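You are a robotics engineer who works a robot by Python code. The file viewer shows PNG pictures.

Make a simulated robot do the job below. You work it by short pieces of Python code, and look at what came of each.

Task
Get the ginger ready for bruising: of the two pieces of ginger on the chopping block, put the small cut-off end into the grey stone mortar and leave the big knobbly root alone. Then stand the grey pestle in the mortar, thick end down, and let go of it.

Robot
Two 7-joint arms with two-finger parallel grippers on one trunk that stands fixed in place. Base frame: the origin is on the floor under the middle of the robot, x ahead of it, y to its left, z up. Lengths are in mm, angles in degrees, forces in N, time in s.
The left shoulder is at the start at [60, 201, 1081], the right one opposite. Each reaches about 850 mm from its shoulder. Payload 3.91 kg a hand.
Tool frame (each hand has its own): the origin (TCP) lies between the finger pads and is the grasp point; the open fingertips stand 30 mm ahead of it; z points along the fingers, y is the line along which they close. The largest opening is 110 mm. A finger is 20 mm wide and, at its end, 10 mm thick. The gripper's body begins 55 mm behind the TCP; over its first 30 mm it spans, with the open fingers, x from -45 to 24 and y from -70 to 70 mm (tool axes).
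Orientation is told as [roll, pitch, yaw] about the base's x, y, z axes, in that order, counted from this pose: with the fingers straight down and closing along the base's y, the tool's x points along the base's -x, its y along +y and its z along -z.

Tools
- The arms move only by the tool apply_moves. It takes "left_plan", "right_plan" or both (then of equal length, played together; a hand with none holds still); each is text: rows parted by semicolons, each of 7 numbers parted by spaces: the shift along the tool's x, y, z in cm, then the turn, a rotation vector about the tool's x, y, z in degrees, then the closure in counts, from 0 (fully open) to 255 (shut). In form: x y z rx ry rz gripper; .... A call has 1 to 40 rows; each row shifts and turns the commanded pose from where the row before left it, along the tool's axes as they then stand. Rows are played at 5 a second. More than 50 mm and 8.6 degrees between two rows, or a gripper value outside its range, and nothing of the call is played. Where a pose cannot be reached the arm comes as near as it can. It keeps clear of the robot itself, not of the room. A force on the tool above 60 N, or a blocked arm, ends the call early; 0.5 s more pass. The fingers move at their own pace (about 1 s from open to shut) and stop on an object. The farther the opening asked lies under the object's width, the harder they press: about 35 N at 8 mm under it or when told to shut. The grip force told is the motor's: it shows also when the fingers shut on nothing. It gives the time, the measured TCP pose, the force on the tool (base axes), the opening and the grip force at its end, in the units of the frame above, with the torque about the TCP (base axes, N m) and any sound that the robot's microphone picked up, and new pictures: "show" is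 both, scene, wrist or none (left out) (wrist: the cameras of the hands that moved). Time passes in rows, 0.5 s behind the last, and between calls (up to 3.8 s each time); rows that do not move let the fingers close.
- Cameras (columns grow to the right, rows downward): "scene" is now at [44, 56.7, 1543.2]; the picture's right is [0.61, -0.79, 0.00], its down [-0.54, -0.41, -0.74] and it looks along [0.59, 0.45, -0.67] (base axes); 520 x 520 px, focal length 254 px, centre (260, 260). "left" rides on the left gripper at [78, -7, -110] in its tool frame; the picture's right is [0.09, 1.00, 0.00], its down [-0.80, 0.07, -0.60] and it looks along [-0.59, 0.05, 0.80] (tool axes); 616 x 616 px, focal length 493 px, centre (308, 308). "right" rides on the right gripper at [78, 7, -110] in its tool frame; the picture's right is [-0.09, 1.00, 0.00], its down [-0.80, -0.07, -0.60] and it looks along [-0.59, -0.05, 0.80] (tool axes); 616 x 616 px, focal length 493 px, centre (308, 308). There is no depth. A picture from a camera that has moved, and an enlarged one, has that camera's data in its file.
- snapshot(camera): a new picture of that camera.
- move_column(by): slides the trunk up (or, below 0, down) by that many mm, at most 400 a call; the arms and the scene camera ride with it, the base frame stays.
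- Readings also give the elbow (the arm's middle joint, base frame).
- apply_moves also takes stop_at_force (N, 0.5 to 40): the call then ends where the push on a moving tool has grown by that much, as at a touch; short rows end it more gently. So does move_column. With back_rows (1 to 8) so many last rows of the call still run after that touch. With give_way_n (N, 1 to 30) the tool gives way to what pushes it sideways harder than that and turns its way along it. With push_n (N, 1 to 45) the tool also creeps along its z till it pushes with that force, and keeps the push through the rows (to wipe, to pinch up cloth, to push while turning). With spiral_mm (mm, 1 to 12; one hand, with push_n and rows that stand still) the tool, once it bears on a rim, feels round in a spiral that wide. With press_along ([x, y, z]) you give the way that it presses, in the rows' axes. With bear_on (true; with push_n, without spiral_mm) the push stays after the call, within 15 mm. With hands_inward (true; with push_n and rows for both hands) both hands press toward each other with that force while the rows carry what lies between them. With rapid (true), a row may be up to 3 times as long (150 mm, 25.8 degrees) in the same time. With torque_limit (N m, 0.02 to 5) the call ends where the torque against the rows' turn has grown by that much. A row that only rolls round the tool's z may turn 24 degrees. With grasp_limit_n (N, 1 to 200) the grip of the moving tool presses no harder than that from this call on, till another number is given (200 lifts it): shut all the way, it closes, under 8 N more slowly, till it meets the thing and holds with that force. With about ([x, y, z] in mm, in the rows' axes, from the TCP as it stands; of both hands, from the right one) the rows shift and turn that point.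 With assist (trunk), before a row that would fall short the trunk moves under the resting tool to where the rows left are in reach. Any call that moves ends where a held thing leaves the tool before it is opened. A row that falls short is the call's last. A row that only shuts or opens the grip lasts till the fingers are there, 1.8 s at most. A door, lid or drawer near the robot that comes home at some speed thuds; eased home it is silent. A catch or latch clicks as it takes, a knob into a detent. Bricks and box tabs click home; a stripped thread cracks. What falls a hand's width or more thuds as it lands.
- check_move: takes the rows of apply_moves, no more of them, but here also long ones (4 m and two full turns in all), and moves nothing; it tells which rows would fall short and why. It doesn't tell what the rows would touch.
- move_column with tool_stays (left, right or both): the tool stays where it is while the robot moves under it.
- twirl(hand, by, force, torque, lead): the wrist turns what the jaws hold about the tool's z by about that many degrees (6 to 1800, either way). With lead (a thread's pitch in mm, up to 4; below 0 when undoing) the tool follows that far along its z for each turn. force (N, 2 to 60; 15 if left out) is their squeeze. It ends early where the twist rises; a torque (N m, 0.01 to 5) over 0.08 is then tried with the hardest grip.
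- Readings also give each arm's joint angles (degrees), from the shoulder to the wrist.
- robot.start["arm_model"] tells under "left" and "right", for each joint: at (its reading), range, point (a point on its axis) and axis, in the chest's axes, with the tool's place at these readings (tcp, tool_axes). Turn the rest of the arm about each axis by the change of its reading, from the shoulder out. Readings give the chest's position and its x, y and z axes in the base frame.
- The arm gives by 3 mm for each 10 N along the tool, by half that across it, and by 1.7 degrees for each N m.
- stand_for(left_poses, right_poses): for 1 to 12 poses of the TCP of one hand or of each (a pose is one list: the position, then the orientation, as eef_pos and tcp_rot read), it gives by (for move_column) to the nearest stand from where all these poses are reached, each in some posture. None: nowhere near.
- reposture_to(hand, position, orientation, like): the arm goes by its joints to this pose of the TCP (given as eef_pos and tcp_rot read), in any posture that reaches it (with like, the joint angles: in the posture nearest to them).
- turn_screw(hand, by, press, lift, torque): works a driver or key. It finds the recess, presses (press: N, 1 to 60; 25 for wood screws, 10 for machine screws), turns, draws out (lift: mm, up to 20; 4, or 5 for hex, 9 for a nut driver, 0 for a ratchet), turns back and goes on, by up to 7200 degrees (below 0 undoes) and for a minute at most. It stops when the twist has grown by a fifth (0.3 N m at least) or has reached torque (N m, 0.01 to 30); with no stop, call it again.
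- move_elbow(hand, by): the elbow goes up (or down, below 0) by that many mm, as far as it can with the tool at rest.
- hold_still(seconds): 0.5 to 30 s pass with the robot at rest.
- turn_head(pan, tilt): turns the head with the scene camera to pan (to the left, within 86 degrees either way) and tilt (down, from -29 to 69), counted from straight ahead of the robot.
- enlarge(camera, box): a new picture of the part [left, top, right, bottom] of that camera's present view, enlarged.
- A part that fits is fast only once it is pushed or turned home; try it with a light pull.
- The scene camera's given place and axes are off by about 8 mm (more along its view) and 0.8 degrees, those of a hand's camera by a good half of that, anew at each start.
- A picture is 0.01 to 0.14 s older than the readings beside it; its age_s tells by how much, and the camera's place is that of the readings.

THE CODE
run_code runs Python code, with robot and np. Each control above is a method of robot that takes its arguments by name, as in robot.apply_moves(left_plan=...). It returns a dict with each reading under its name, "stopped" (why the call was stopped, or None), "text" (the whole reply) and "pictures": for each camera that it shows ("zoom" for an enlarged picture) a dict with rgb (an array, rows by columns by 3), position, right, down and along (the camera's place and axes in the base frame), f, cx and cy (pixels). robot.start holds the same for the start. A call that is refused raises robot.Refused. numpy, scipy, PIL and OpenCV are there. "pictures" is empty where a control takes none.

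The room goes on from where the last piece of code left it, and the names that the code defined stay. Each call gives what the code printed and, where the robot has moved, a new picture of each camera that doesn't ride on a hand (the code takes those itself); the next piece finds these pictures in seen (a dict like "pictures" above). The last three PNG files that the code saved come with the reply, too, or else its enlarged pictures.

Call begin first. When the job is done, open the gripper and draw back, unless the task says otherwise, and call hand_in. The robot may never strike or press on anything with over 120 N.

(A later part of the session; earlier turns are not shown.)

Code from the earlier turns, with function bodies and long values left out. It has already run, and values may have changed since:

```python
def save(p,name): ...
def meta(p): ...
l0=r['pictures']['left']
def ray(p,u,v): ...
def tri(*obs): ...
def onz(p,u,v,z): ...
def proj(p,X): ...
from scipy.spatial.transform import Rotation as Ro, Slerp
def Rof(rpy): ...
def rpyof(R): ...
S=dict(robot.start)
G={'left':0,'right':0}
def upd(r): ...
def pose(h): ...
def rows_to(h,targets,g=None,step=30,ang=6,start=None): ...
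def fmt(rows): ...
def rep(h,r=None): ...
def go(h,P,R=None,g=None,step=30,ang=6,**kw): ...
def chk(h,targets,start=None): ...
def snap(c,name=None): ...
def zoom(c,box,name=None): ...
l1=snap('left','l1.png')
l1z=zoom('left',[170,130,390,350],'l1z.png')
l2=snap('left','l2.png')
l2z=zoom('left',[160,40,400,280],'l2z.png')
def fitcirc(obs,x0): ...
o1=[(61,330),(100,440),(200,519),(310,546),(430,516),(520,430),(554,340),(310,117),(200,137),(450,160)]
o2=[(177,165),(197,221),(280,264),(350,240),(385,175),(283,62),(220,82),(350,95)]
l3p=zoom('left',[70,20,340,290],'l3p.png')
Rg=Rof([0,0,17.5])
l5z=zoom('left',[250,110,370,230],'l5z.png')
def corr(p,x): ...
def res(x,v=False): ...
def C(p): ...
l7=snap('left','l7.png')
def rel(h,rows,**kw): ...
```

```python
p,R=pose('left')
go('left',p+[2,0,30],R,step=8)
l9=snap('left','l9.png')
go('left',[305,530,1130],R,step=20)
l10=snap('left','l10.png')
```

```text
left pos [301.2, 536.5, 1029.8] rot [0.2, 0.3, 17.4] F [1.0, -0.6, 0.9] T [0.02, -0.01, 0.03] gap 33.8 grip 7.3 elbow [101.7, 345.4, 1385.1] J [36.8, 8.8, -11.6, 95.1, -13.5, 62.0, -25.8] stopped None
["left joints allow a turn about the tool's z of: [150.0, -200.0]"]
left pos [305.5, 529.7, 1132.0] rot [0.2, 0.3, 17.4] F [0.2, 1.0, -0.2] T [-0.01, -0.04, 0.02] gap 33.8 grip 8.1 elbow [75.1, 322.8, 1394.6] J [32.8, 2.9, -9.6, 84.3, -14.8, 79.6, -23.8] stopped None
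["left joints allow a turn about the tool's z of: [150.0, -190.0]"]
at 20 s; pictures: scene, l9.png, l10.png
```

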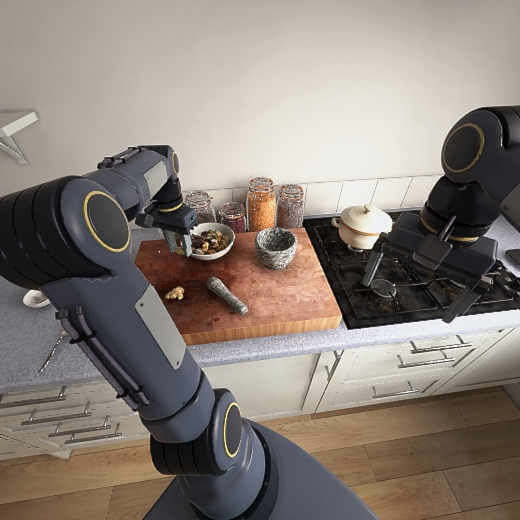

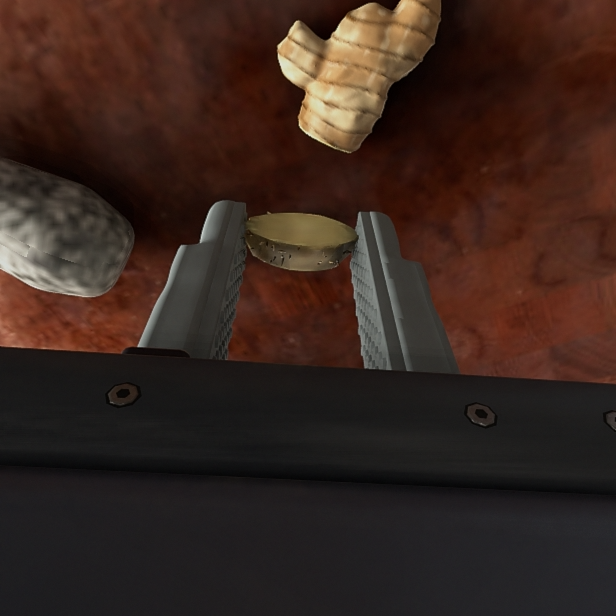

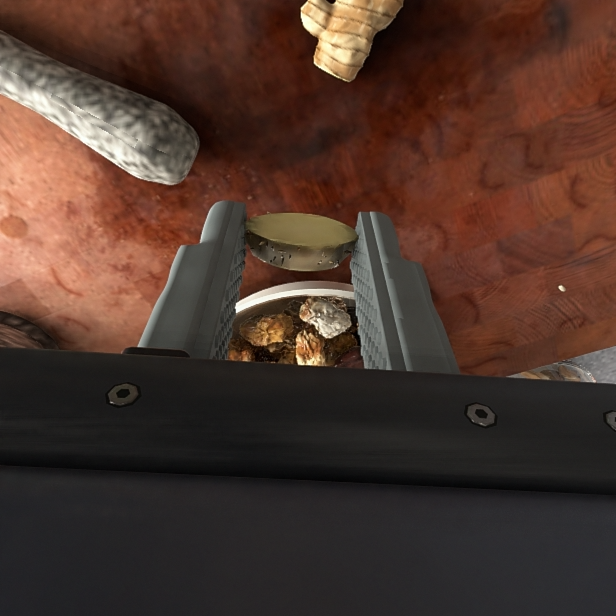

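```python
for n,a,b in [('r1',[(214,235),(423,245),(312,334),(245,305),(390,305)],[(213,262),(437,262),(322,367),(322,146),(243,338)]),
 ('r2',[(150,270),(478,290),(310,413),(215,378),(430,375)],[(142,262),(490,300),(315,445),(200,395),(440,395)]),
 ('r3',[(113,320),(310,514),(502,350),(160,455),(440,470)],[(100,310),(312,537),(523,340),(165,475),(460,480)]),
 ('top',[(310,150),(85,335),(528,350),(310,537)],[(320,93),(68,330),(553,340),(315,563)])]:
    print(n,fitcirc([(C(l1z),a),(C(l2z),b)],[545,390,1020,40]))
Rm=Rof([0,0,82.5])
chk('left',[([545,397,1130],Rm),([545,397,1020],Rm)])
```

```text
r1 (array([547.8, 389.8, 975.9,  32.7]), np.float64(2.059274709263903))
r2 (array([ 543.6,  389.8, 1006.9,   47.8]), np.float64(0.8943368455228367))
r3 (array([ 545.5,  389.9, 1051.5,   51.8]), np.float64(1.2678343396781884))
top (array([ 545.5,  390. , 1053.2,   58.9]), np.float64(1.1801233440717382))
every row is in reach
at 20 s; pictures: scene
```

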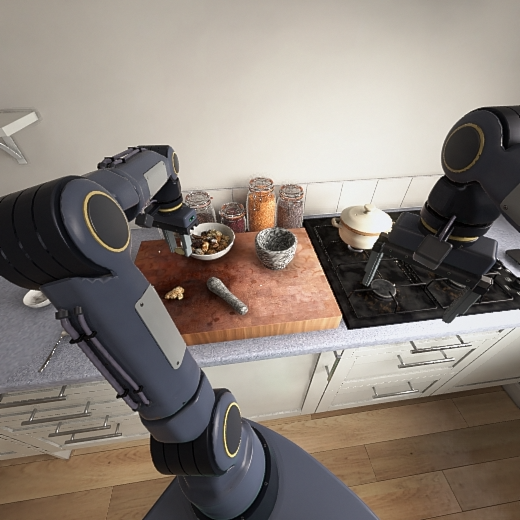

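```python
print([onz(C(l2),u,v,969) for u,v in[(293,347),(555,178),(420,265)]])
go('left',[450,420,1150],Rof([0,0,55]),step=20,ang=4)
go('left',[545,398,1135],Rm,step=20,ang=4)
l11=snap('left','l11.png')
z2=zoom('scene',[200,130,360,290],'z2.png')
```

```text
[array([757. , 410.4, 969. ]), array([559.9, 608.5, 969. ]), array([649.7, 518.1, 969. ])]
left pos [449.7, 419.6, 1148.9] rot [0.2, 0.0, 54.7] F [-0.3, -0.3, -0.9] T [-0.02, -0.02, 0.01] gap 33.8 grip 7.8 elbow [148.4, 330.4, 1380.8] J [14.1, 15.7, -2.4, 73.0, -18.7, 85.6, 38.9] stopped None
["left joints allow a turn about the tool's z of: [220.0, -140.0]"]
left pos [545.2, 398.7, 1135.9] rot [-0.3, -0.1, 82.7] F [0.5, -0.1, 0.5] T [0.0, -0.03, -0.04] gap 33.8 grip 8.1 elbow [235.8, 322.6, 1341.8] J [8.1, 32.1, -6.0, 53.2, -16.3, 89.7, 69.0] stopped None
["left joints allow a turn about the tool's z of: [250.0, -110.0]"]
at 24 s; pictures: scene, l11.png, z2.png
```

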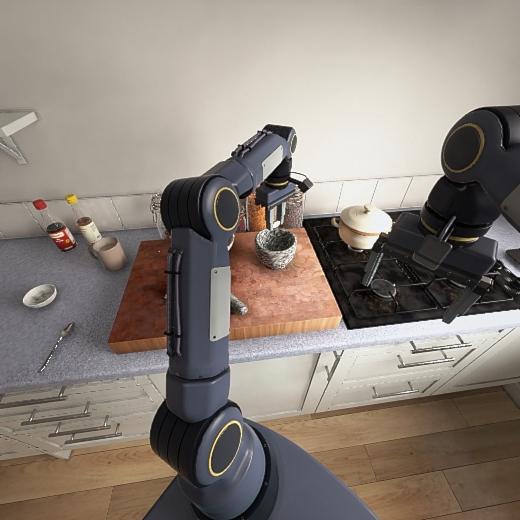

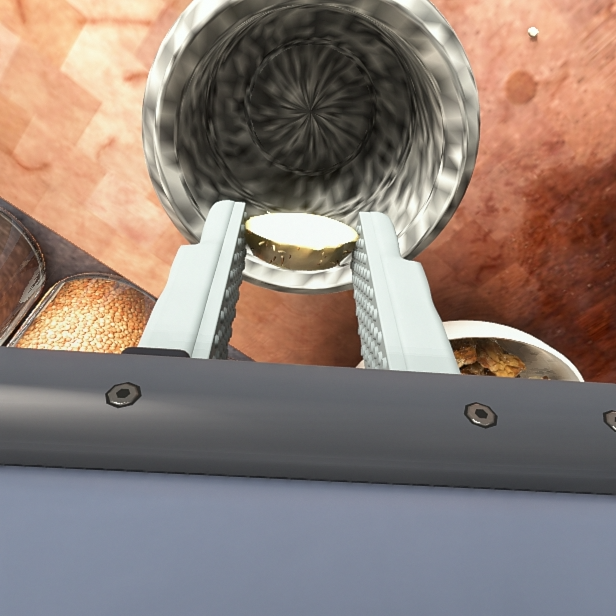

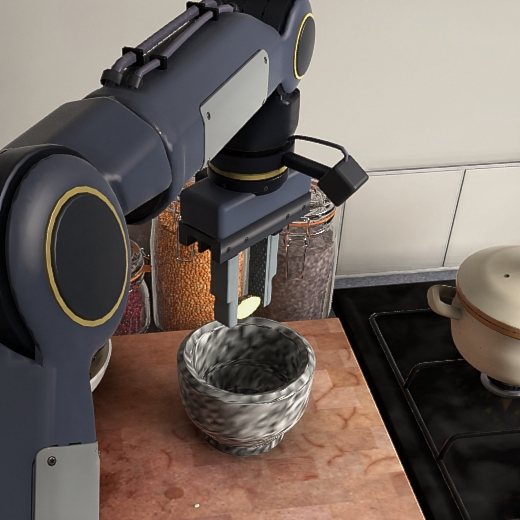

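```python
print(tri((C(l1z),318,243),(C(l2z),321,261),(C(l11),311,109)))
print(tri((C(l1),257,64),(C(l0),226,243),(C(l3p),202,530),(C(l11),533,33)))
print(fitcirc([(C(l1z),o1),(C(l2),o2),(C(l11),[(143,125),(480,120),(310,293),(160,200),(460,200),(175,20),(440,15)])],[545,390,1050,65]))
go('left',[545.5,401,1090],Rm,step=12)
go('left',[545.5,401,1050],Rm,step=6,stop_at_force=4)
l12=snap('left','l12.png')
```

```text
(array([543.1, 390.2, 988.1]), array([1.1, 0.6, 0.5]))
(array([431.2, 363. , 966.9]), array([1.1, 1.1, 1. , 1.9]))
(array([ 542.9,  390.1, 1054.5,   64.2]), np.float64(3.019449077599667))
left pos [543.9, 401.9, 1089.4] rot [0.0, 0.3, 82.6] F [0.3, -0.3, 0.0] T [-0.04, -0.03, 0.0] gap 33.8 grip 8.0 elbow [240.9, 327.1, 1335.2] J [9.9, 33.2, -6.4, 59.3, -15.7, 82.6, 68.8] stopped None
["left joints allow a turn about the tool's z of: [260.0, -110.0]"]
left pos [547.0, 399.2, 1049.3] rot [-0.2, 0.0, 82.5] F [0.0, -0.5, 0.2] T [-0.01, 0.02, 0.04] gap 33.8 grip 8.2 elbow [246.0, 330.2, 1332.0] J [10.7, 34.6, -6.8, 64.3, -15.8, 75.9, 69.5] stopped None
["left joints allow a turn about the tool's z of: [260.0, -110.0]"]
at 27 s; pictures: scene, l12.png
```

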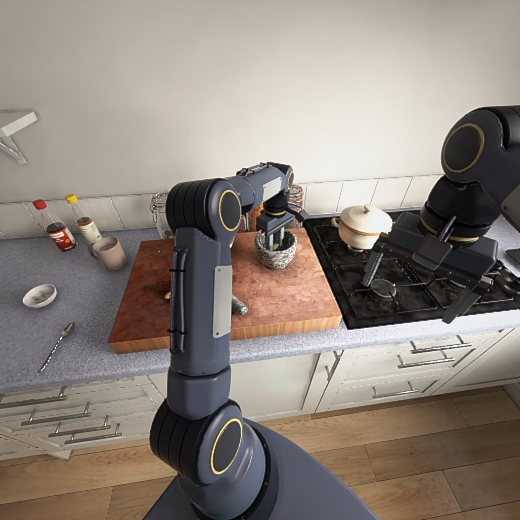

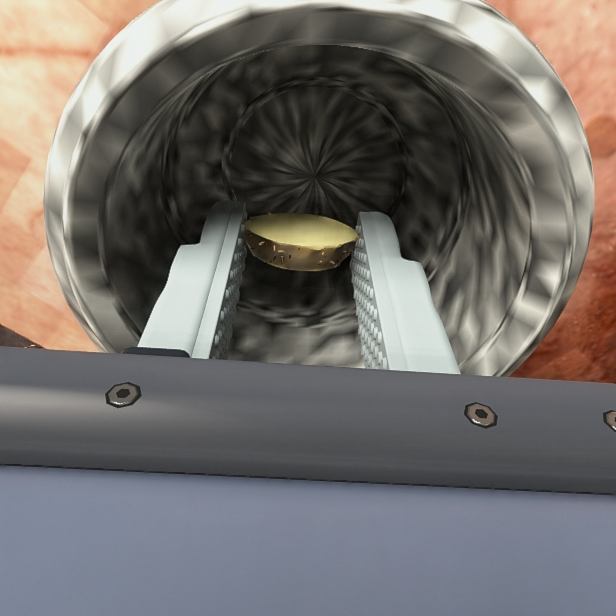

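```python
print(onz(C(l12),315,176,988))
go('left',[544,401,1040],Rm,step=5,stop_at_force=3)
go('left',[544,401,1014],Rm,step=2,stop_at_force=2.5)
l13=snap('left','l13.png')
```

```text
[542.6 391.  988. ]
left pos [543.4, 401.3, 1041.8] rot [0.2, 0.0, 82.6] F [-0.1, -0.6, -0.4] T [0.0, 0.02, -0.02] gap 33.8 grip 7.9 elbow [247.9, 334.7, 1329.1] J [12.0, 34.5, -5.4, 65.5, -17.0, 74.9, 70.0] stopped None
["left joints allow a turn about the tool's z of: [260.0, -110.0]"]
left pos [543.2, 402.0, 1023.9] rot [0.2, 0.1, 82.6] F [0.7, -0.5, 1.2] T [-0.02, 0.01, 0.02] gap 33.8 grip 8.1 elbow [251.2, 335.0, 1325.3] J [12.5, 35.4, -5.6, 67.1, -16.8, 72.2, 70.0] stopped stopped in row 10 (left hand): the force on the tool changed by as much as was asked; the commanded pose now lies on the row's line, as far along as the tool got
["left joints allow a turn about the tool's z of: [260.0, -130.0]", "stopped in row 10 (left hand): the force on the tool changed by as much as was asked; the commanded pose now lies on the row's line, as far along as the tool got"]
at 31 s; pictures: scene, l13.png
```

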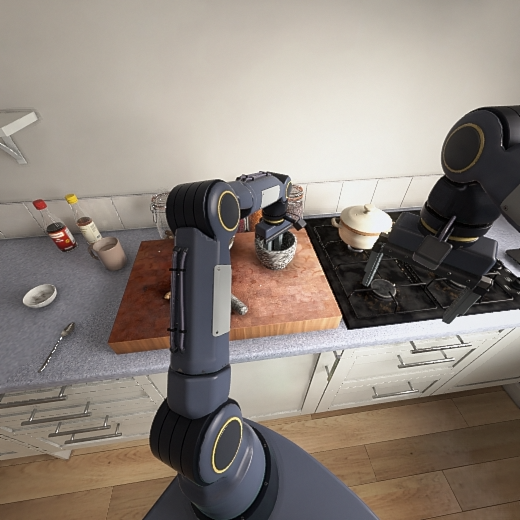

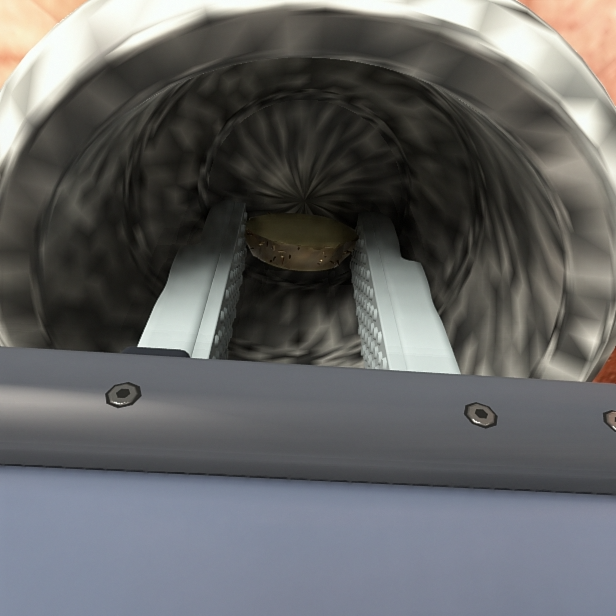

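```python
rel('left',[[0,0,-0.2,0,0,0,255],[0,0,-0.2,0,0,0,255]])
rel('left',[[0,0,0,0,0,0,158]]*4)
l14=snap('left','l14.png')
```

```text
left pos [543.7, 401.1, 1029.3] rot [0.2, 0.1, 82.6] F [0.9, 0.1, 0.3] T [0.0, 0.0, 0.0] gap 33.8 grip 7.7 elbow [252.2, 333.8, 1325.8] J [12.3, 35.2, -5.6, 66.8, -16.8, 72.9, 70.1] stopped None
left pos [543.5, 401.4, 1029.1] rot [0.3, 0.1, 82.5] F [-1.2, -0.8, 1.1] T [-0.02, 0.05, -0.03] gap 41.6 grip 0.1 elbow [250.0, 337.6, 1324.3] J [12.4, 35.3, -5.6, 66.5, -16.7, 73.2, 69.9] stopped None
at 33 s; pictures: scene, l14.png
```

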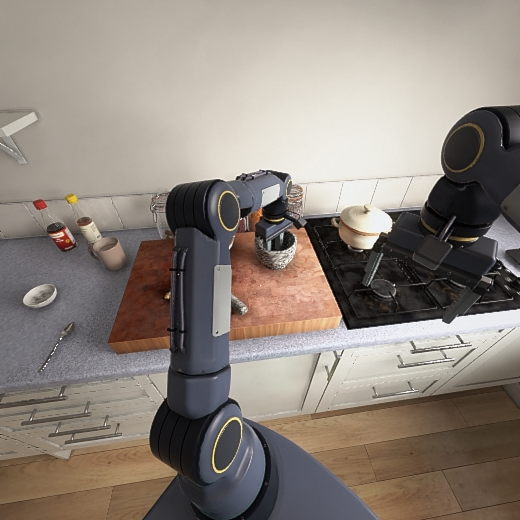

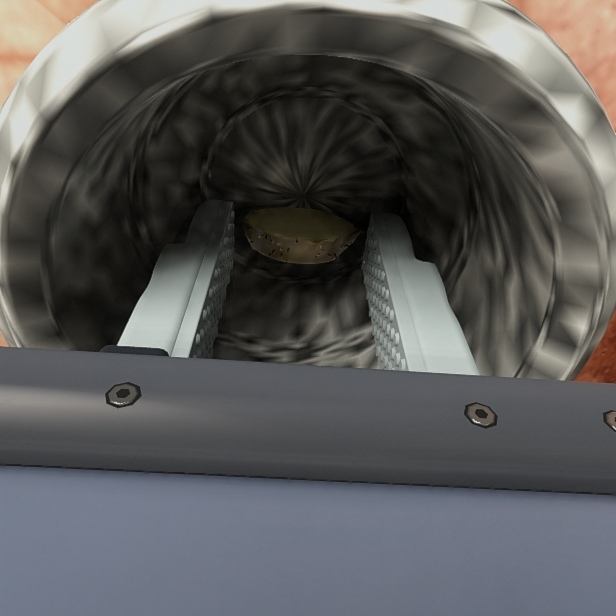

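```python
go('left',[543.5,401,1135],Rm,step=12)
l15=snap('left','l15.png')
l15z=zoom('left',[220,20,400,200],'l15z.png')
go('left',[335,420,1150],Rm,g=90,step=25)
l16=snap('left','l16.png')
```

```text
left pos [542.4, 401.2, 1134.5] rot [-0.2, -0.2, 82.6] F [-0.3, 0.1, -0.1] T [0.02, -0.02, 0.02] gap 41.8 grip 0.2 elbow [236.8, 324.8, 1341.0] J [8.4, 31.8, -5.8, 53.7, -16.6, 89.5, 68.7] stopped None
["left joints allow a turn about the tool's z of: [250.0, -110.0]"]
left pos [336.6, 419.8, 1149.1] rot [-0.1, -0.2, 82.6] F [0.3, -0.2, 0.5] T [0.01, 0.01, -0.01] gap 70.7 grip 0.0 elbow [41.8, 313.8, 1397.6] J [11.6, -3.0, -9.6, 93.9, -19.5, 81.7, 62.9] stopped None
["left joints allow a turn about the tool's z of: [230.0, -110.0]"]
at 38 s; pictures: scene, l15.png, l15z.png, l16.png
```

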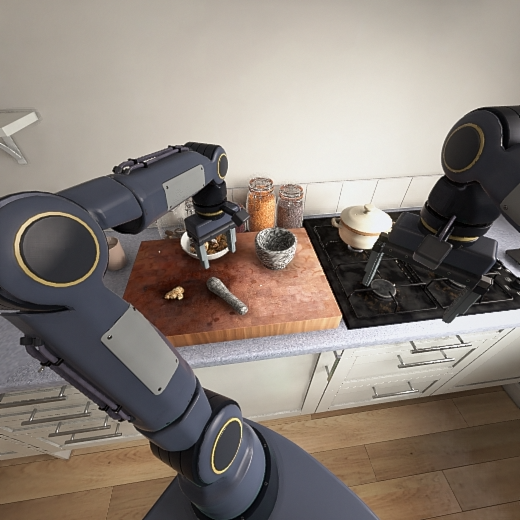

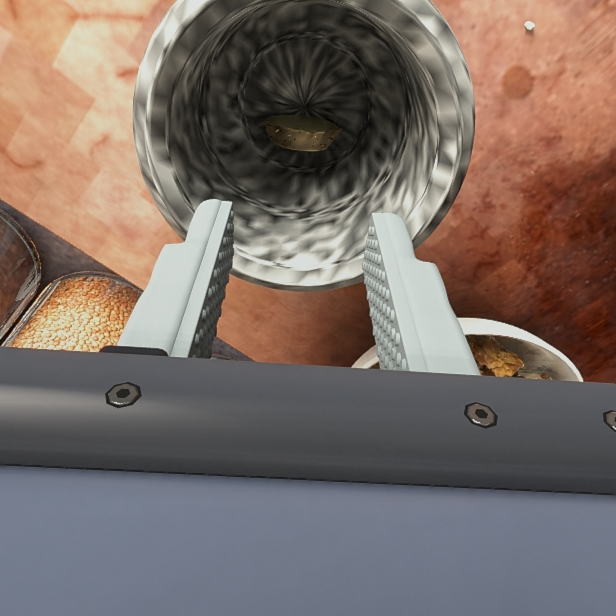

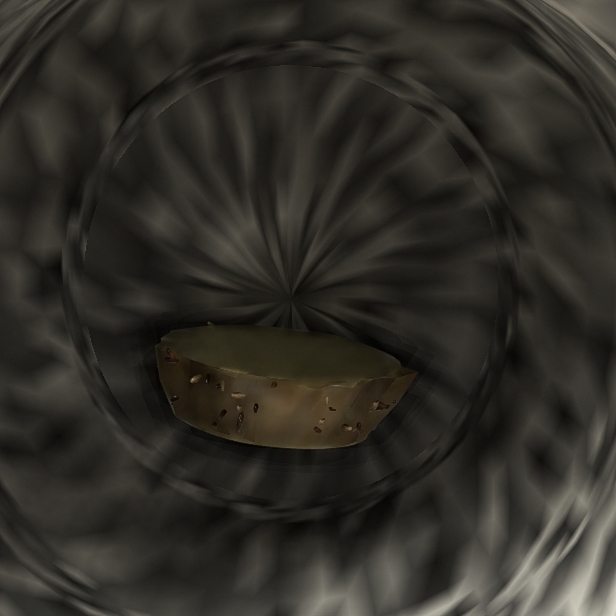

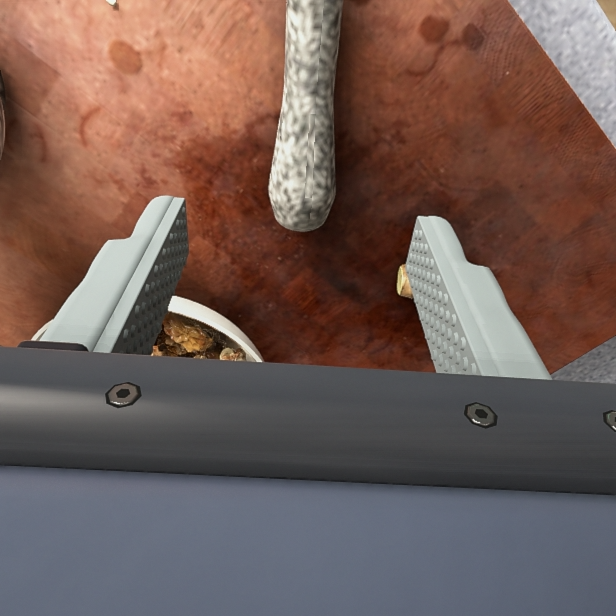

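```python
print('ginger',[onz(C(l15z),u,v,z) for u,v,z in[(158,347,998),(418,373,998),(290,385,1006),(290,448,1000),(290,330,990),(291,297,988)]])
go('left',[326,345,1120],Rm,step=25)
l17=snap('left','l17.png')
l17z=zoom('left',[150,0,470,320],'l17z.png')
```

```text
ginger [array([562., 395., 998.]), array([525.3, 400.3, 998. ]), array([ 543.4,  398.8, 1006. ]), array([ 544. ,  409.5, 1000. ]), array([543.4, 395.7, 990. ]), array([543.1, 391.7, 988. ])]
left pos [323.4, 346.0, 1120.7] rot [0.2, 0.1, 82.5] F [0.6, -0.2, 1.5] T [-0.01, -0.02, 0.01] gap 70.7 grip 0.0 elbow [23.0, 312.5, 1397.6] J [7.1, -6.5, -3.3, 106.9, -20.7, 76.9, 76.5] stopped None
["left joints allow a turn about the tool's z of: [250.0, -100.0]"]
at 39 s; pictures: scene, l17.png, l17z.png
```

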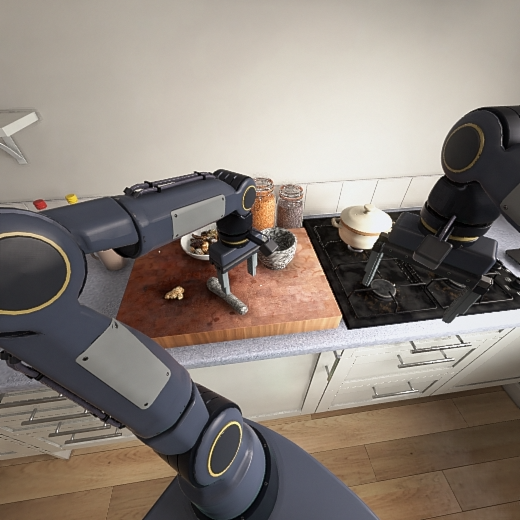

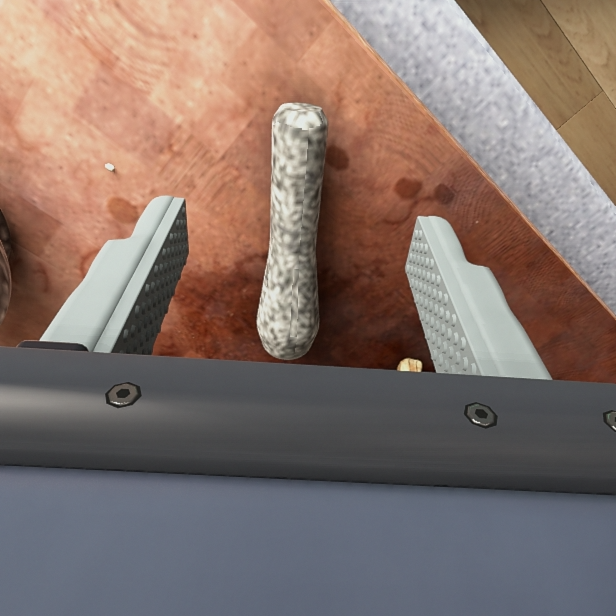

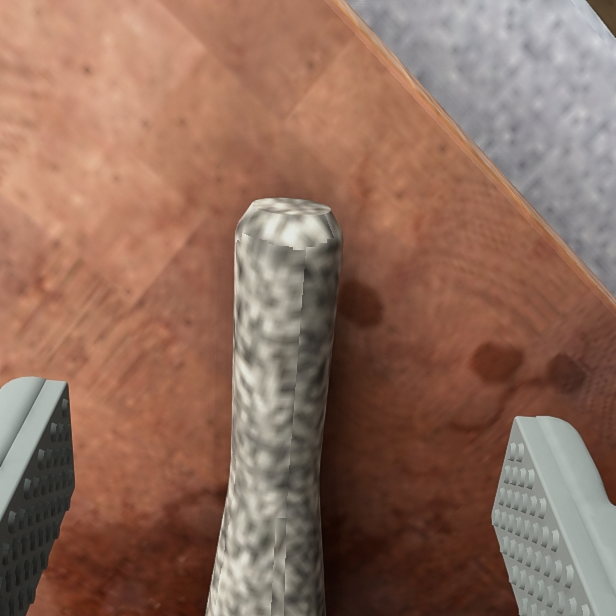

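```python
print('thin end',tri((C(l17z),292,206),(C(l3p),35,212)), onz(C(l17z),292,206,982))
for a,b,z in[((236,240),(342,240),982),((233,380),(330,380),983),((229,480),(322,480),984)]:
    A=onz(C(l17z),*a,z);B=onz(C(l17z),*b,z);print((A+B)/2,np.linalg.norm(A-B))
for a,b,z in[((257,320),(320,322),987)]:
    A=onz(C(l17),*a,z);B=onz(C(l17),*b,z);print((A+B)/2,np.linalg.norm(A-B))
for a,b,z in[((269,188),(336,190),987),((284,90),(334,92),984)]:
    A=onz(C(l16),*a,z);B=onz(C(l16),*b,z);print((A+B)/2,np.linalg.norm(A-B))
for a,b,z in[((75,168),(62,268),982),((320,224),(305,319),984),((510,241),(490,380),987),((577,295),(565,360),987)]:
    A=onz(C(l3p),*a,z);B=onz(C(l3p),*b,z);print((A+B)/2,np.linalg.norm(A-B))
print(onz(C(l3p),35,212,982))
def Rt(yaw,al): # al>0: fingers point toward tool -x (thick end), camera side lowered
    return Rof([0,0,yaw])@Ro.from_euler('y',-al,degrees=True).as_matrix()
print(Rt(82.5,35)*10)
chk('left',[([320,310,1075],Rt(82.5,35)),([327,355,1001],Rt(82.5,35)),([327,355,1150],Rt(82.5,35)),([450,355,1200],Rt(82.5,-40)),([543,360,1200],Rt(82.5,-45)),([543,360,1110],Rt(82.5,-45)),([540,340,1110],Rt(82.5,-30))])
```

```text
thin end (array([323.8, 331.5, 984.6]), array([0., 0.])) [323.8 332.1 982. ]
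[325.1 340.4 982. ] 27.120238773512735
[329.3 377.9 983. ] 26.998764463851078
[333.  408.9 984. ] 27.600139200726897
[339.1 457.9 987. ] 39.38904889098764
[339.4 459.4 987. ] 39.112598365371475
[333.2 406.6 984. ] 26.261640843805626
[325.8 339.4 982. ] 28.940612470129455
[334.4 407.5 984. ] 27.91583950847921
[340.5 461.6 987. ] 41.08488426231792
[343.1 482.5 987. ] 19.533996464502437
[324.6 330.4 982. ]
[[-1.1 -9.9  0.7]
 [-8.1  1.3  5.7]
 [-5.7  0.  -8.2]]
left hand would fall short: row 21 (row 21: joint 6 at its end (1 is at the shoulder); short by 33.0 mm and 2.0 degrees; another posture of the arm reaches the last pose; with assist the robot looks for a place from which the rows are in reach)
at 39 s; pictures: scene
```

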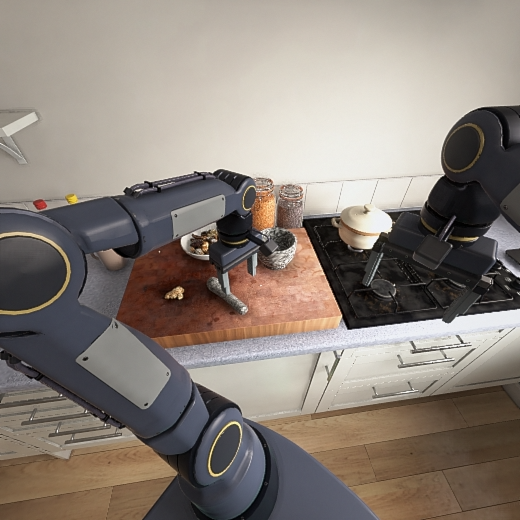

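```python
YW=83
Rp=Rt(YW,40)
Q=np.array([328.6,368.7,984.]); Pg=Q-21.5*Rp[:,2]; print(Pg)
chk('left',[(Pg+[0,0,70],Rp),(Pg,Rp),(Pg+[0,0,60],Rp),([340,350,1180],Rt(YW,0)),([535,320,1185],Rt(YW,-10)),([538,335,1150],Rt(YW,-25)),([540,350,1115],Rt(YW,-35)),([538,330,1110],Rt(YW,-25))])
go('left',Pg+[0,0,65],Rp,g=110,step=20,ang=5)
l18=snap('left','l18.png')
```

```text
[ 326.9  355.  1000.5]
every row is in reach
left pos [328.3, 354.2, 1066.4] rot [-0.2, -40.1, 82.8] F [-0.1, -1.0, 0.0] T [-0.01, 0.0, 0.01] gap 64.7 grip 0.1 elbow [70.1, 318.9, 1398.0] J [2.2, 1.8, 8.9, 127.4, -65.6, 72.6, 123.0] stopped None
["left joints allow a turn about the tool's z of: [290.0, -50.0]"]
at 42 s; pictures: scene, l18.png
```

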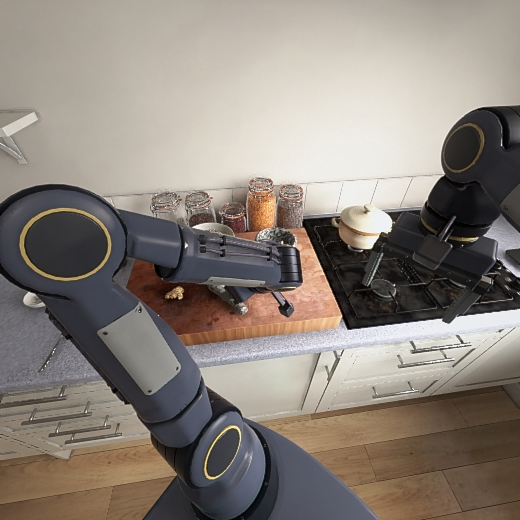

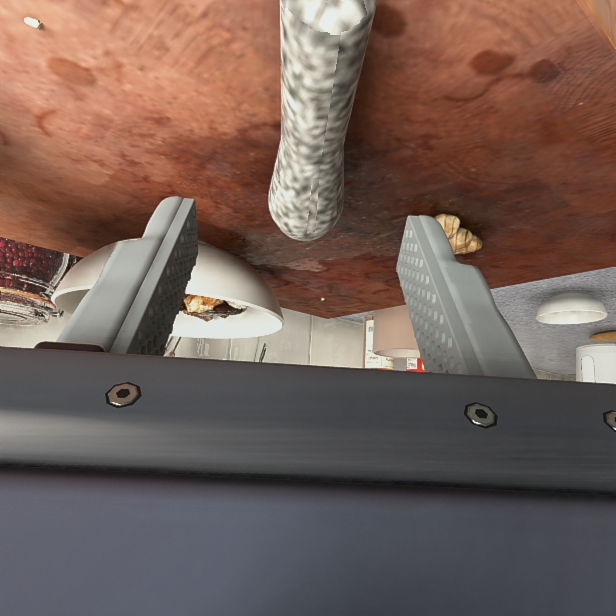

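```python
for a,b,z in[((280,5),(375,8),982.5),((283,120),(349,122),984),((269,198),(344,200),988)]:
    A=onz(C(l18),*a,z);B=onz(C(l18),*b,z);print((A+B)/2,np.linalg.norm(A-B))
go('left',Pg+[0,0,25],Rp,step=12)
go('left',Pg+[0,0,4],Rp,step=4,stop_at_force=3)
l19=snap('left','l19.png')
```

```text
[325.3 345.1 982.5] 27.6627273554837
[331.2 397.7 984. ] 26.075469944127924
[338.9 457.5 988. ] 38.47240819202424
left pos [325.7, 354.2, 1026.3] rot [0.3, -39.9, 83.0] F [0.1, 0.2, -0.2] T [0.0, 0.03, 0.01] gap 62.8 grip 0.0 elbow [99.7, 318.8, 1395.6] J [3.4, 7.1, 7.2, 130.9, -70.3, 68.0, 130.9] stopped None
["left joints allow a turn about the tool's z of: [300.0, -40.0]"]
left pos [329.1, 356.5, 1002.2] rot [-0.2, -39.8, 82.9] F [-0.2, 0.3, 0.1] T [0.0, 0.02, 0.01] gap 66.8 grip 0.1 elbow [123.2, 319.2, 1391.0] J [4.4, 10.6, 6.0, 132.3, -74.2, 64.9, 135.6] stopped None
["left joints allow a turn about the tool's z of: [310.0, -30.0]"]
at 45 s; pictures: scene, l19.png
```

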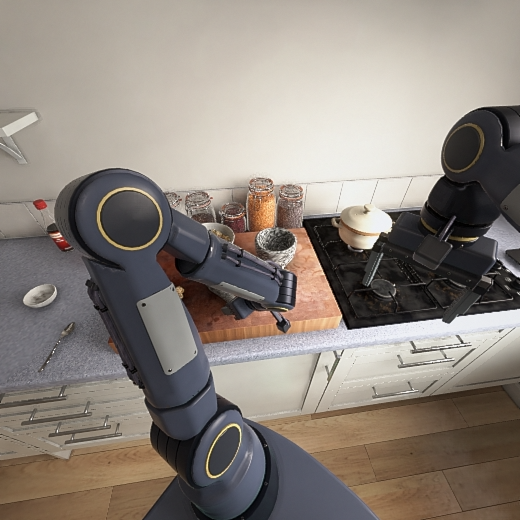

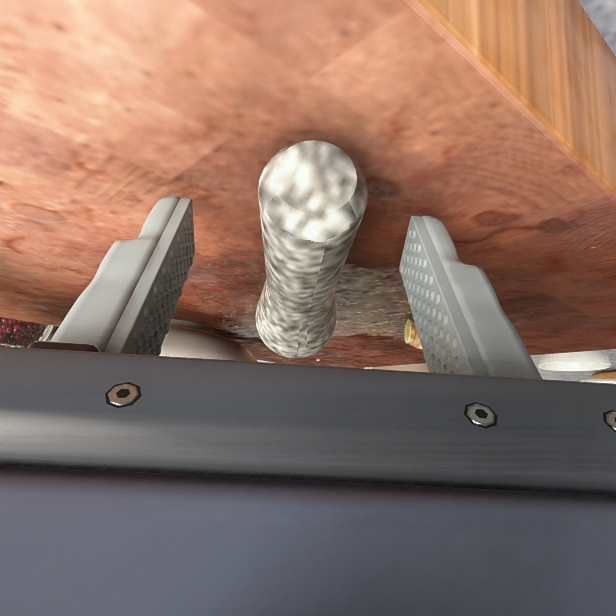

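```python
p,R=pose('left')
go('left',p+R[:,1]*1.8+[0,0,-1.5],R,step=1.5,stop_at_force=3)
rel('left',[[0,0,0,0,0,0,255]]*3,grasp_limit_n=10)
l20=snap('left','l20.png')
rel('left',[[0,0,0,0,0,0,255]]*4,grasp_limit_n=200)
l21=snap('left','l21.png')
```

```text
left pos [325.5, 357.8, 1003.3] rot [-0.4, -39.8, 83.1] F [-0.8, 0.3, -0.6] T [-0.01, -0.01, -0.02] gap 67.9 grip 0.0 elbow [121.2, 320.7, 1392.6] J [4.5, 10.2, 5.9, 132.8, -74.5, 64.6, 135.8] stopped None
["left joints allow a turn about the tool's z of: [310.0, -30.0]"]
left pos [325.6, 357.4, 1003.0] rot [-0.3, -39.7, 83.1] F [-0.9, -0.3, 2.5] T [-0.01, -0.03, -0.03] gap 26.9 grip 7.5 elbow [121.2, 320.7, 1392.6] J [4.5, 10.3, 5.9, 132.8, -74.5, 64.6, 135.8] stopped None
left pos [325.8, 357.4, 1003.0] rot [-0.2, -39.6, 83.0] F [-1.1, 0.3, -0.4] T [0.04, -0.01, 0.03] gap 26.6 grip 33.7 elbow [123.0, 323.1, 1393.2] J [4.5, 10.3, 5.9, 132.7, -74.3, 64.7, 135.7] stopped None
at 51 s; pictures: scene, l20.png, l21.png
```

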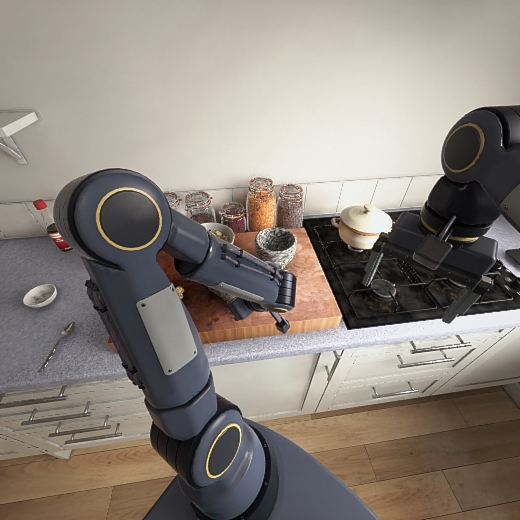

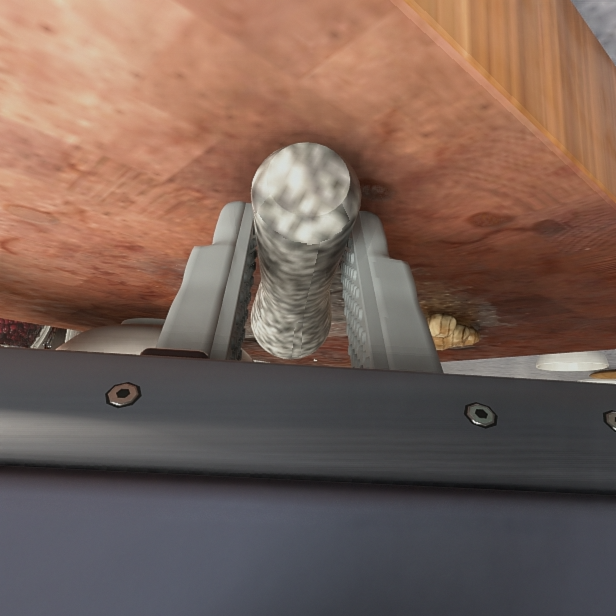

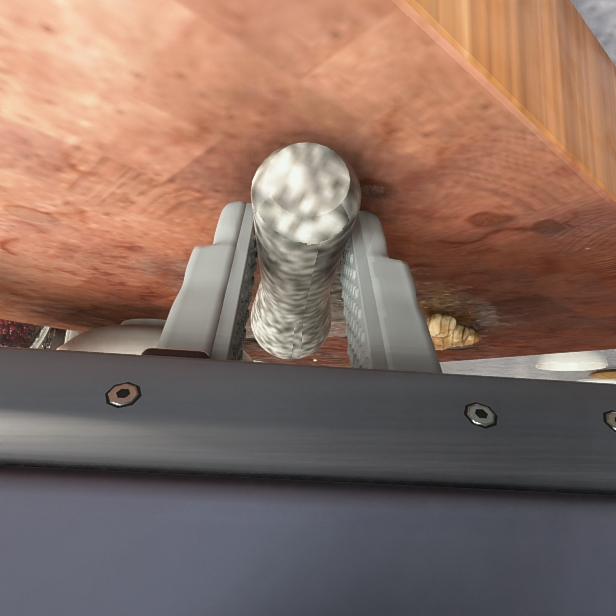

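```python
Pgr,Rgr=pose('left')
foot_w=np.array([342.3,482.3,989.7]); top_w=np.array([324,331.3,982.2])
foot_t=Rgr.T@(foot_w-Pgr); top_t=Rgr.T@(top_w-Pgr); print(foot_t,top_t)
go('left',Pgr+[0,0,15],Rgr,step=3)
upd(robot.hold_still(seconds=1.5)); rep('left')
l22=snap('left','l22.png')
```

```text
[-88.6  -0.8  90.6] [33.4 -1.4 -0.6]
left pos [327.5, 354.4, 1016.8] rot [-0.1, -40.0, 82.9] F [-0.6, 0.8, 0.0] T [-0.04, 0.0, 0.03] gap 27.0 grip 0.1 elbow [109.8, 315.4, 1394.6] J [3.6, 8.3, 6.6, 131.7, -72.0, 66.6, 132.8] stopped None
["left joints allow a turn about the tool's z of: [300.0, -40.0]"]
left pos [327.6, 354.6, 1016.6] rot [-0.1, -39.9, 82.8] F [0.4, -0.1, 0.4] T [-0.01, 0.0, 0.02] gap 25.0 grip 34.9 elbow [109.8, 315.4, 1394.6] J [3.7, 8.3, 6.6, 131.5, -71.9, 66.6, 132.6] stopped None
at 54 s; pictures: scene, l22.png
```

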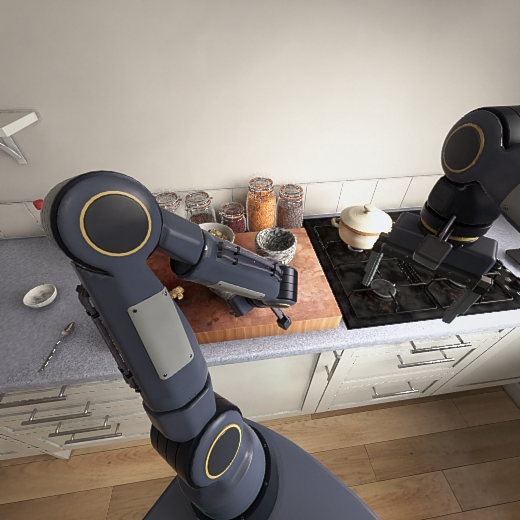

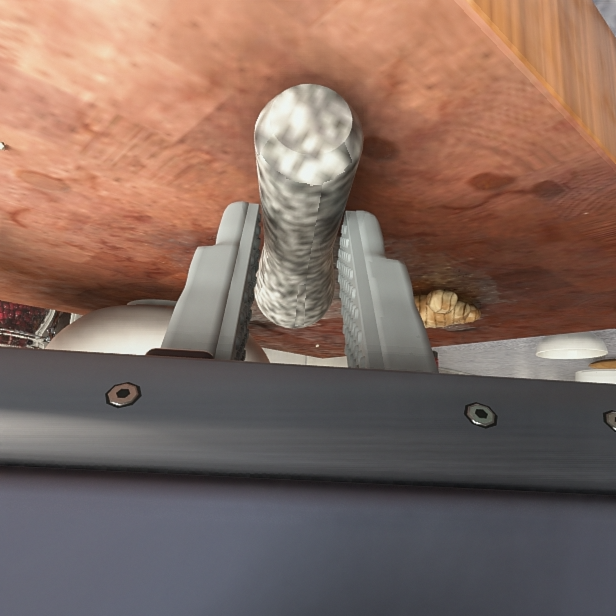

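```python
print('top proj l21',proj(C(l21),top_w),'l22',proj(C(l22),top_w),'foot',proj(C(l21),foot_w),proj(C(l22),foot_w))
print(G, fmt(rows_to('left',[(pose('left')[0]+[0,0,6],Rgr)],step=3)))
for i in range(4):
    r=upd(robot.hold_still(seconds=0.5)); print(S['t'],S['left_finger_gap'],S['left_grasp_force'],S['left_ft_force'])
print(r['text'])
```

```text
top proj l21 [305.8 177.4] l22 [315.9 127.8] foot [289.7 334.3] [294.4 309.5]
{'left': 255, 'right': 0} -0.1924 -0.0004 -0.2301 -0.0139 0.1498 -0.0773 255; -0.1918 -0.0006 -0.2307 -0.0139 0.1498 -0.0773 255
54.8 25.0 34.5 [0.2, -1.3, 0.5]
55.3 25.0 34.4 [-1.1, -0.5, 0.4]
55.8 25.0 34.7 [-0.5, -1.3, -0.8]
56.4 25.0 34.4 [0.2, 0.2, -0.5]
t: 56.4
left_eef_pos: [327.6, 354.7, 1016.6]
left_tcp_rot: [-0.1, -39.9, 82.8]
left_ft_force: [0.2, 0.2, -0.5]
left_mean force: [-0.58, -0.7, 0.1]
left_torque: [-0.03, -0.02, 0.02]
left_finger_gap: 25.0
left_grasp_force: 34.4
left_joint angles: [3.7, 8.3, 6.6, 131.5, -71.8, 66.6, 132.5]
left_elbow: [109.8, 315.4, 1394.6]
right_eef_pos: [376.2, 31.6, 1249.4]
right_tcp_rot: [-0.1, 0.2, 0.1]
right_ft_force: [-0.7, -0.2, 0.7]
right_mean force: [-0.4, -0.09, -0.16]
right_torque: [-0.01, -0.02, 0.01]
right_finger_gap: 110.1
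right_grasp_force: 0.0
right_joint angles: [-52.3, 27.9, -7.3, 67.3, -10.7, 99.4, 44.9]
right_elbow: [157.1, -185.0, 1408.3]
trunk travel left (down, up): [-525.0, 65.0]
chest position: [1.4, 1.7, 1081.0]
chest axes: [[1.0, 0.0, -0.0013], [0.0, 1.0, -0.0007], [0.0013, 0.0007, 1.0]]
head pan, tilt: [37.4, 42.3]
at 56 s; pictures: scene
```

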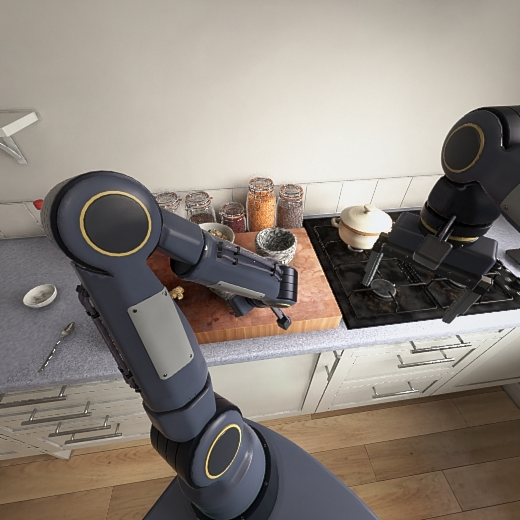

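```python
r=rel('left',[[0,0,0,0,0,0,110]]*4)
def st(tag=''): print(tag,S['t'],'gap',S['left_finger_gap'],'grip',S['left_grasp_force'],'F',S['left_ft_force'],'T',S['left_torque'],'pos',S['left_eef_pos'],'J7',S['left_joint angles'][6])
def mv(d,g,n=1,**kw):
    p,R=pose('left'); rows=[list(R.T@np.array(d,float)/10/n)+[0,0,0,g]]*n
    r=upd(robot.apply_moves(left_plan=fmt(rows),**kw)); G['left']=g; st(str(d))
    if r['stopped']: print(r['stopped'])
    return r
mv([0,0,25],110,3)
for i in range(3):
    upd(robot.hold_still(seconds=0.5)); st('hold')
for d in([0,0,3],[0,0,-3],[0,0,0],[0,0,0]): r=mv(d,110)
r=mv([0,0,15],110,5); r=mv([0,0,-15],110,5)
print(r['text'])
l23=snap('left','l23.png')
```

```text
left pos [327.1, 354.2, 1016.7] rot [0.1, -39.8, 82.8] F [-0.1, -0.4, 0.4] T [-0.02, 0.0, 0.01] gap 62.8 grip 0.2 elbow [108.2, 318.3, 1394.5] J [3.6, 8.3, 6.6, 131.6, -71.7, 66.7, 132.5] stopped None
[0, 0, 25] 59.1 gap 62.8 grip 0.0 F [-0.1, -0.3, -0.6] T [-0.01, -0.01, 0.01] pos [328.4, 355.5, 1041.4] J7 127.2
hold 59.6 gap 62.8 grip 0.1 F [-0.6, -0.4, 0.3] T [0.01, 0.0, 0.05] pos [328.0, 354.5, 1040.7] J7 127.3
hold 60.1 gap 62.8 grip 0.1 F [-0.2, -0.2, -0.4] T [0.0, -0.02, -0.01] pos [328.0, 354.5, 1040.7] J7 127.3
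hold 60.6 gap 62.8 grip 0.0 F [-0.1, -0.4, 0.1] T [0.02, -0.01, 0.02] pos [328.0, 354.5, 1040.6] J7 127.3
[0, 0, 3] 61.1 gap 62.8 grip 0.1 F [0.6, 0.6, -0.7] T [-0.04, 0.02, -0.03] pos [325.2, 356.7, 1044.1] J7 126.7
[0, 0, -3] 61.6 gap 62.8 grip 0.1 F [-0.6, 0.2, 0.6] T [0.02, 0.0, 0.02] pos [325.6, 355.7, 1041.8] J7 127.2
[0, 0, 0] 61.8 gap 62.8 grip 0.0 F [-0.5, 0.0, 0.8] T [0.03, 0.01, 0.0] pos [325.6, 355.7, 1041.8] J7 127.2
[0, 0, 0] 62.1 gap 62.8 grip 0.1 F [0.0, 1.1, -0.4] T [0.03, 0.01, 0.01] pos [325.6, 355.7, 1041.7] J7 127.2
[0, 0, 15] 63.4 gap 62.8 grip 0.0 F [-0.4, 0.3, -0.1] T [-0.01, 0.01, 0.01] pos [326.5, 356.9, 1057.0] J7 124.2
[0, 0, -15] 64.9 gap 62.8 grip 0.1 F [0.2, -0.5, 0.7] T [0.06, 0.01, 0.01] pos [325.7, 355.1, 1041.3] J7 127.1
t: 64.9
left_eef_pos: [325.7, 355.1, 1041.3]
left_tcp_rot: [0.1, -39.8, 82.8]
left_ft_force: [0.2, -0.5, 0.7]
left_torque: [0.06, 0.01, 0.01]
left_finger_gap: 62.8
left_grasp_force: 0.1
left_joint angles: [2.7, 4.4, 7.3, 129.7, -68.2, 69.4, 127.1]
left_elbow: [87.5, 316.4, 1397.0]
right_eef_pos: [376.1, 31.6, 1249.4]
right_tcp_rot: [-0.1, 0.2, 0.1]
right_ft_force: [-0.5, 0.2, 0.2]
right_torque: [-0.02, 0.0, 0.0]
right_finger_gap: 110.1
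right_grasp_force: 0.0
right_joint angles: [-52.3, 27.9, -7.3, 67.3, -10.7, 99.4, 44.9]
right_elbow: [154.5, -184.3, 1405.0]
left joints allow a turn about the tool's z of: [300.0, -40.0]
trunk travel left (down, up): [-525.0, 65.0]
chest position: [1.3, 1.7, 1081.0]
chest axes: [[1.0, 0.0, -0.0012], [0.0, 1.0, -0.0008], [0.0012, 0.0008, 1.0]]
head pan, tilt: [37.4, 42.3]
at 65 s; pictures: scene, l23.png
```

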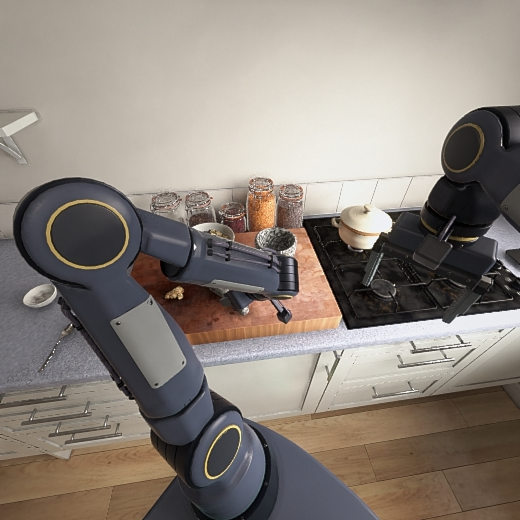

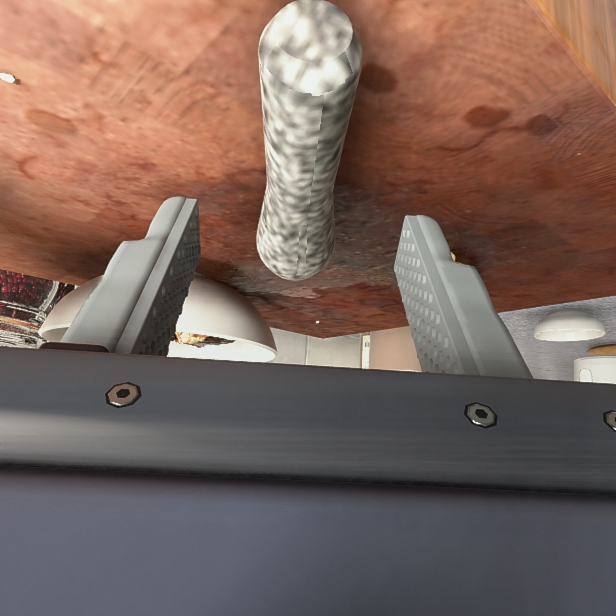

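```python
LOG=[]
def t_go(P,**kw):
    rows=rows_to('left',[(P,Rp)],None,kw.pop('step',4),6)
    r=upd(robot.apply_moves(left_plan=fmt(rows),**kw)); LOG.append(r['text']); st('n=%d %s'%(len(rows),kw))
B0=Pg+[0,0,45]
t_go(B0+[0,0,20]); t_go(B0)
t_go(B0+[0,0,20],stop_at_force=3); t_go(B0,stop_at_force=3)
t_go(B0+[0,0,2],step=1.5,stop_at_force=3)
upd(robot.hold_still(seconds=0.5)); st('hold')
t_go(B0+[0,0,20],step=12); t_go(B0,step=12)
```

```text
n=7 {} 66.7 gap 62.8 grip 0.1 F [0.5, 0.4, 0.0] T [0.01, -0.02, -0.03] pos [327.3, 355.8, 1066.2] J7 123.0
n=6 {} 68.3 gap 62.8 grip 0.0 F [-0.4, -0.7, 0.7] T [-0.02, 0.0, -0.02] pos [327.9, 354.0, 1044.4] J7 127.4
n=6 {'stop_at_force': 3} 70.0 gap 62.8 grip 0.1 F [0.9, -0.7, -0.1] T [-0.02, 0.03, 0.03] pos [326.7, 355.0, 1066.5] J7 123.0
n=6 {'stop_at_force': 3} 71.5 gap 62.8 grip 0.1 F [0.2, 0.0, -0.1] T [0.02, 0.0, -0.02] pos [327.3, 355.4, 1045.1] J7 126.6
n=2 {'stop_at_force': 3} 72.3 gap 62.8 grip 0.1 F [-0.7, 1.1, -0.5] T [0.01, -0.03, -0.01] pos [327.5, 354.7, 1047.0] J7 126.4
hold 72.8 gap 62.8 grip 0.0 F [0.1, -0.5, 0.2] T [0.01, -0.04, -0.01] pos [327.4, 354.7, 1046.9] J7 126.4
n=2 {} 73.6 gap 62.8 grip 0.0 F [-0.6, 0.4, -0.2] T [-0.05, -0.01, -0.01] pos [324.4, 354.1, 1066.2] J7 122.7
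n=2 {} 74.8 gap 62.8 grip 0.1 F [-0.2, -0.5, 0.6] T [0.0, 0.0, -0.01] pos [326.9, 356.2, 1045.7] J7 127.5
at 75 s; pictures: scene
```

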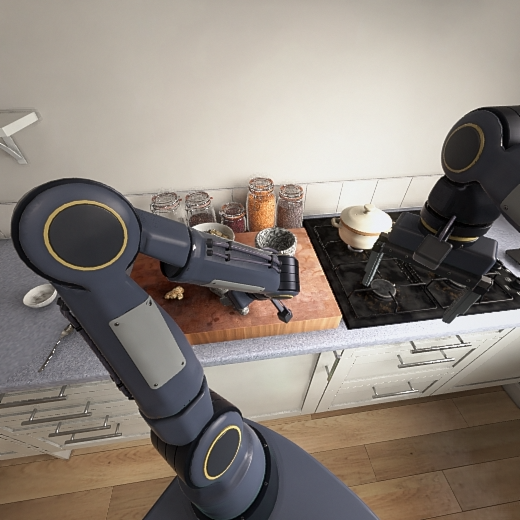

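```python
l24=snap('left','l24.png')
for a,b,z in[((259,45),(362,50),982.5),((266,180),(336,184),984),((256,237),(335,240),988)]:
    A=onz(C(l23),*a,z);B=onz(C(l23),*b,z);print((A+B)/2,np.linalg.norm(A-B))
Pg2=Pg+np.array([0.121,0.992,0])*3+[-0.5,0,0]
t_go(Pg2+[0,0,15],step=10)
t_go(Pg2+[0,0,-5],step=2,stop_at_force=3); print(S['stopped'])
l25=snap('left','l25.png')
```

```text
[326.6 335.2 982.5] 26.62109303474709
[334.3 403.3 984. ] 27.49180442700368
[340.7 452.1 988. ] 38.57553436516762
n=4 {} 76.0 gap 62.8 grip 0.1 F [0.0, 0.4, -0.2] T [0.01, -0.02, 0.01] pos [328.1, 358.7, 1014.3] J7 132.6
n=10 {'stop_at_force': 3} 78.6 gap 62.8 grip 0.1 F [-0.3, -0.3, -0.2] T [0.0, -0.02, -0.01] pos [328.8, 357.4, 998.5] J7 136.3
stopped in row 10 (left hand): the force on the tool changed by as much as was asked; the commanded pose now lies on the row's line, as far along as the tool got
at 79 s; pictures: scene, l24.png, l25.png
```

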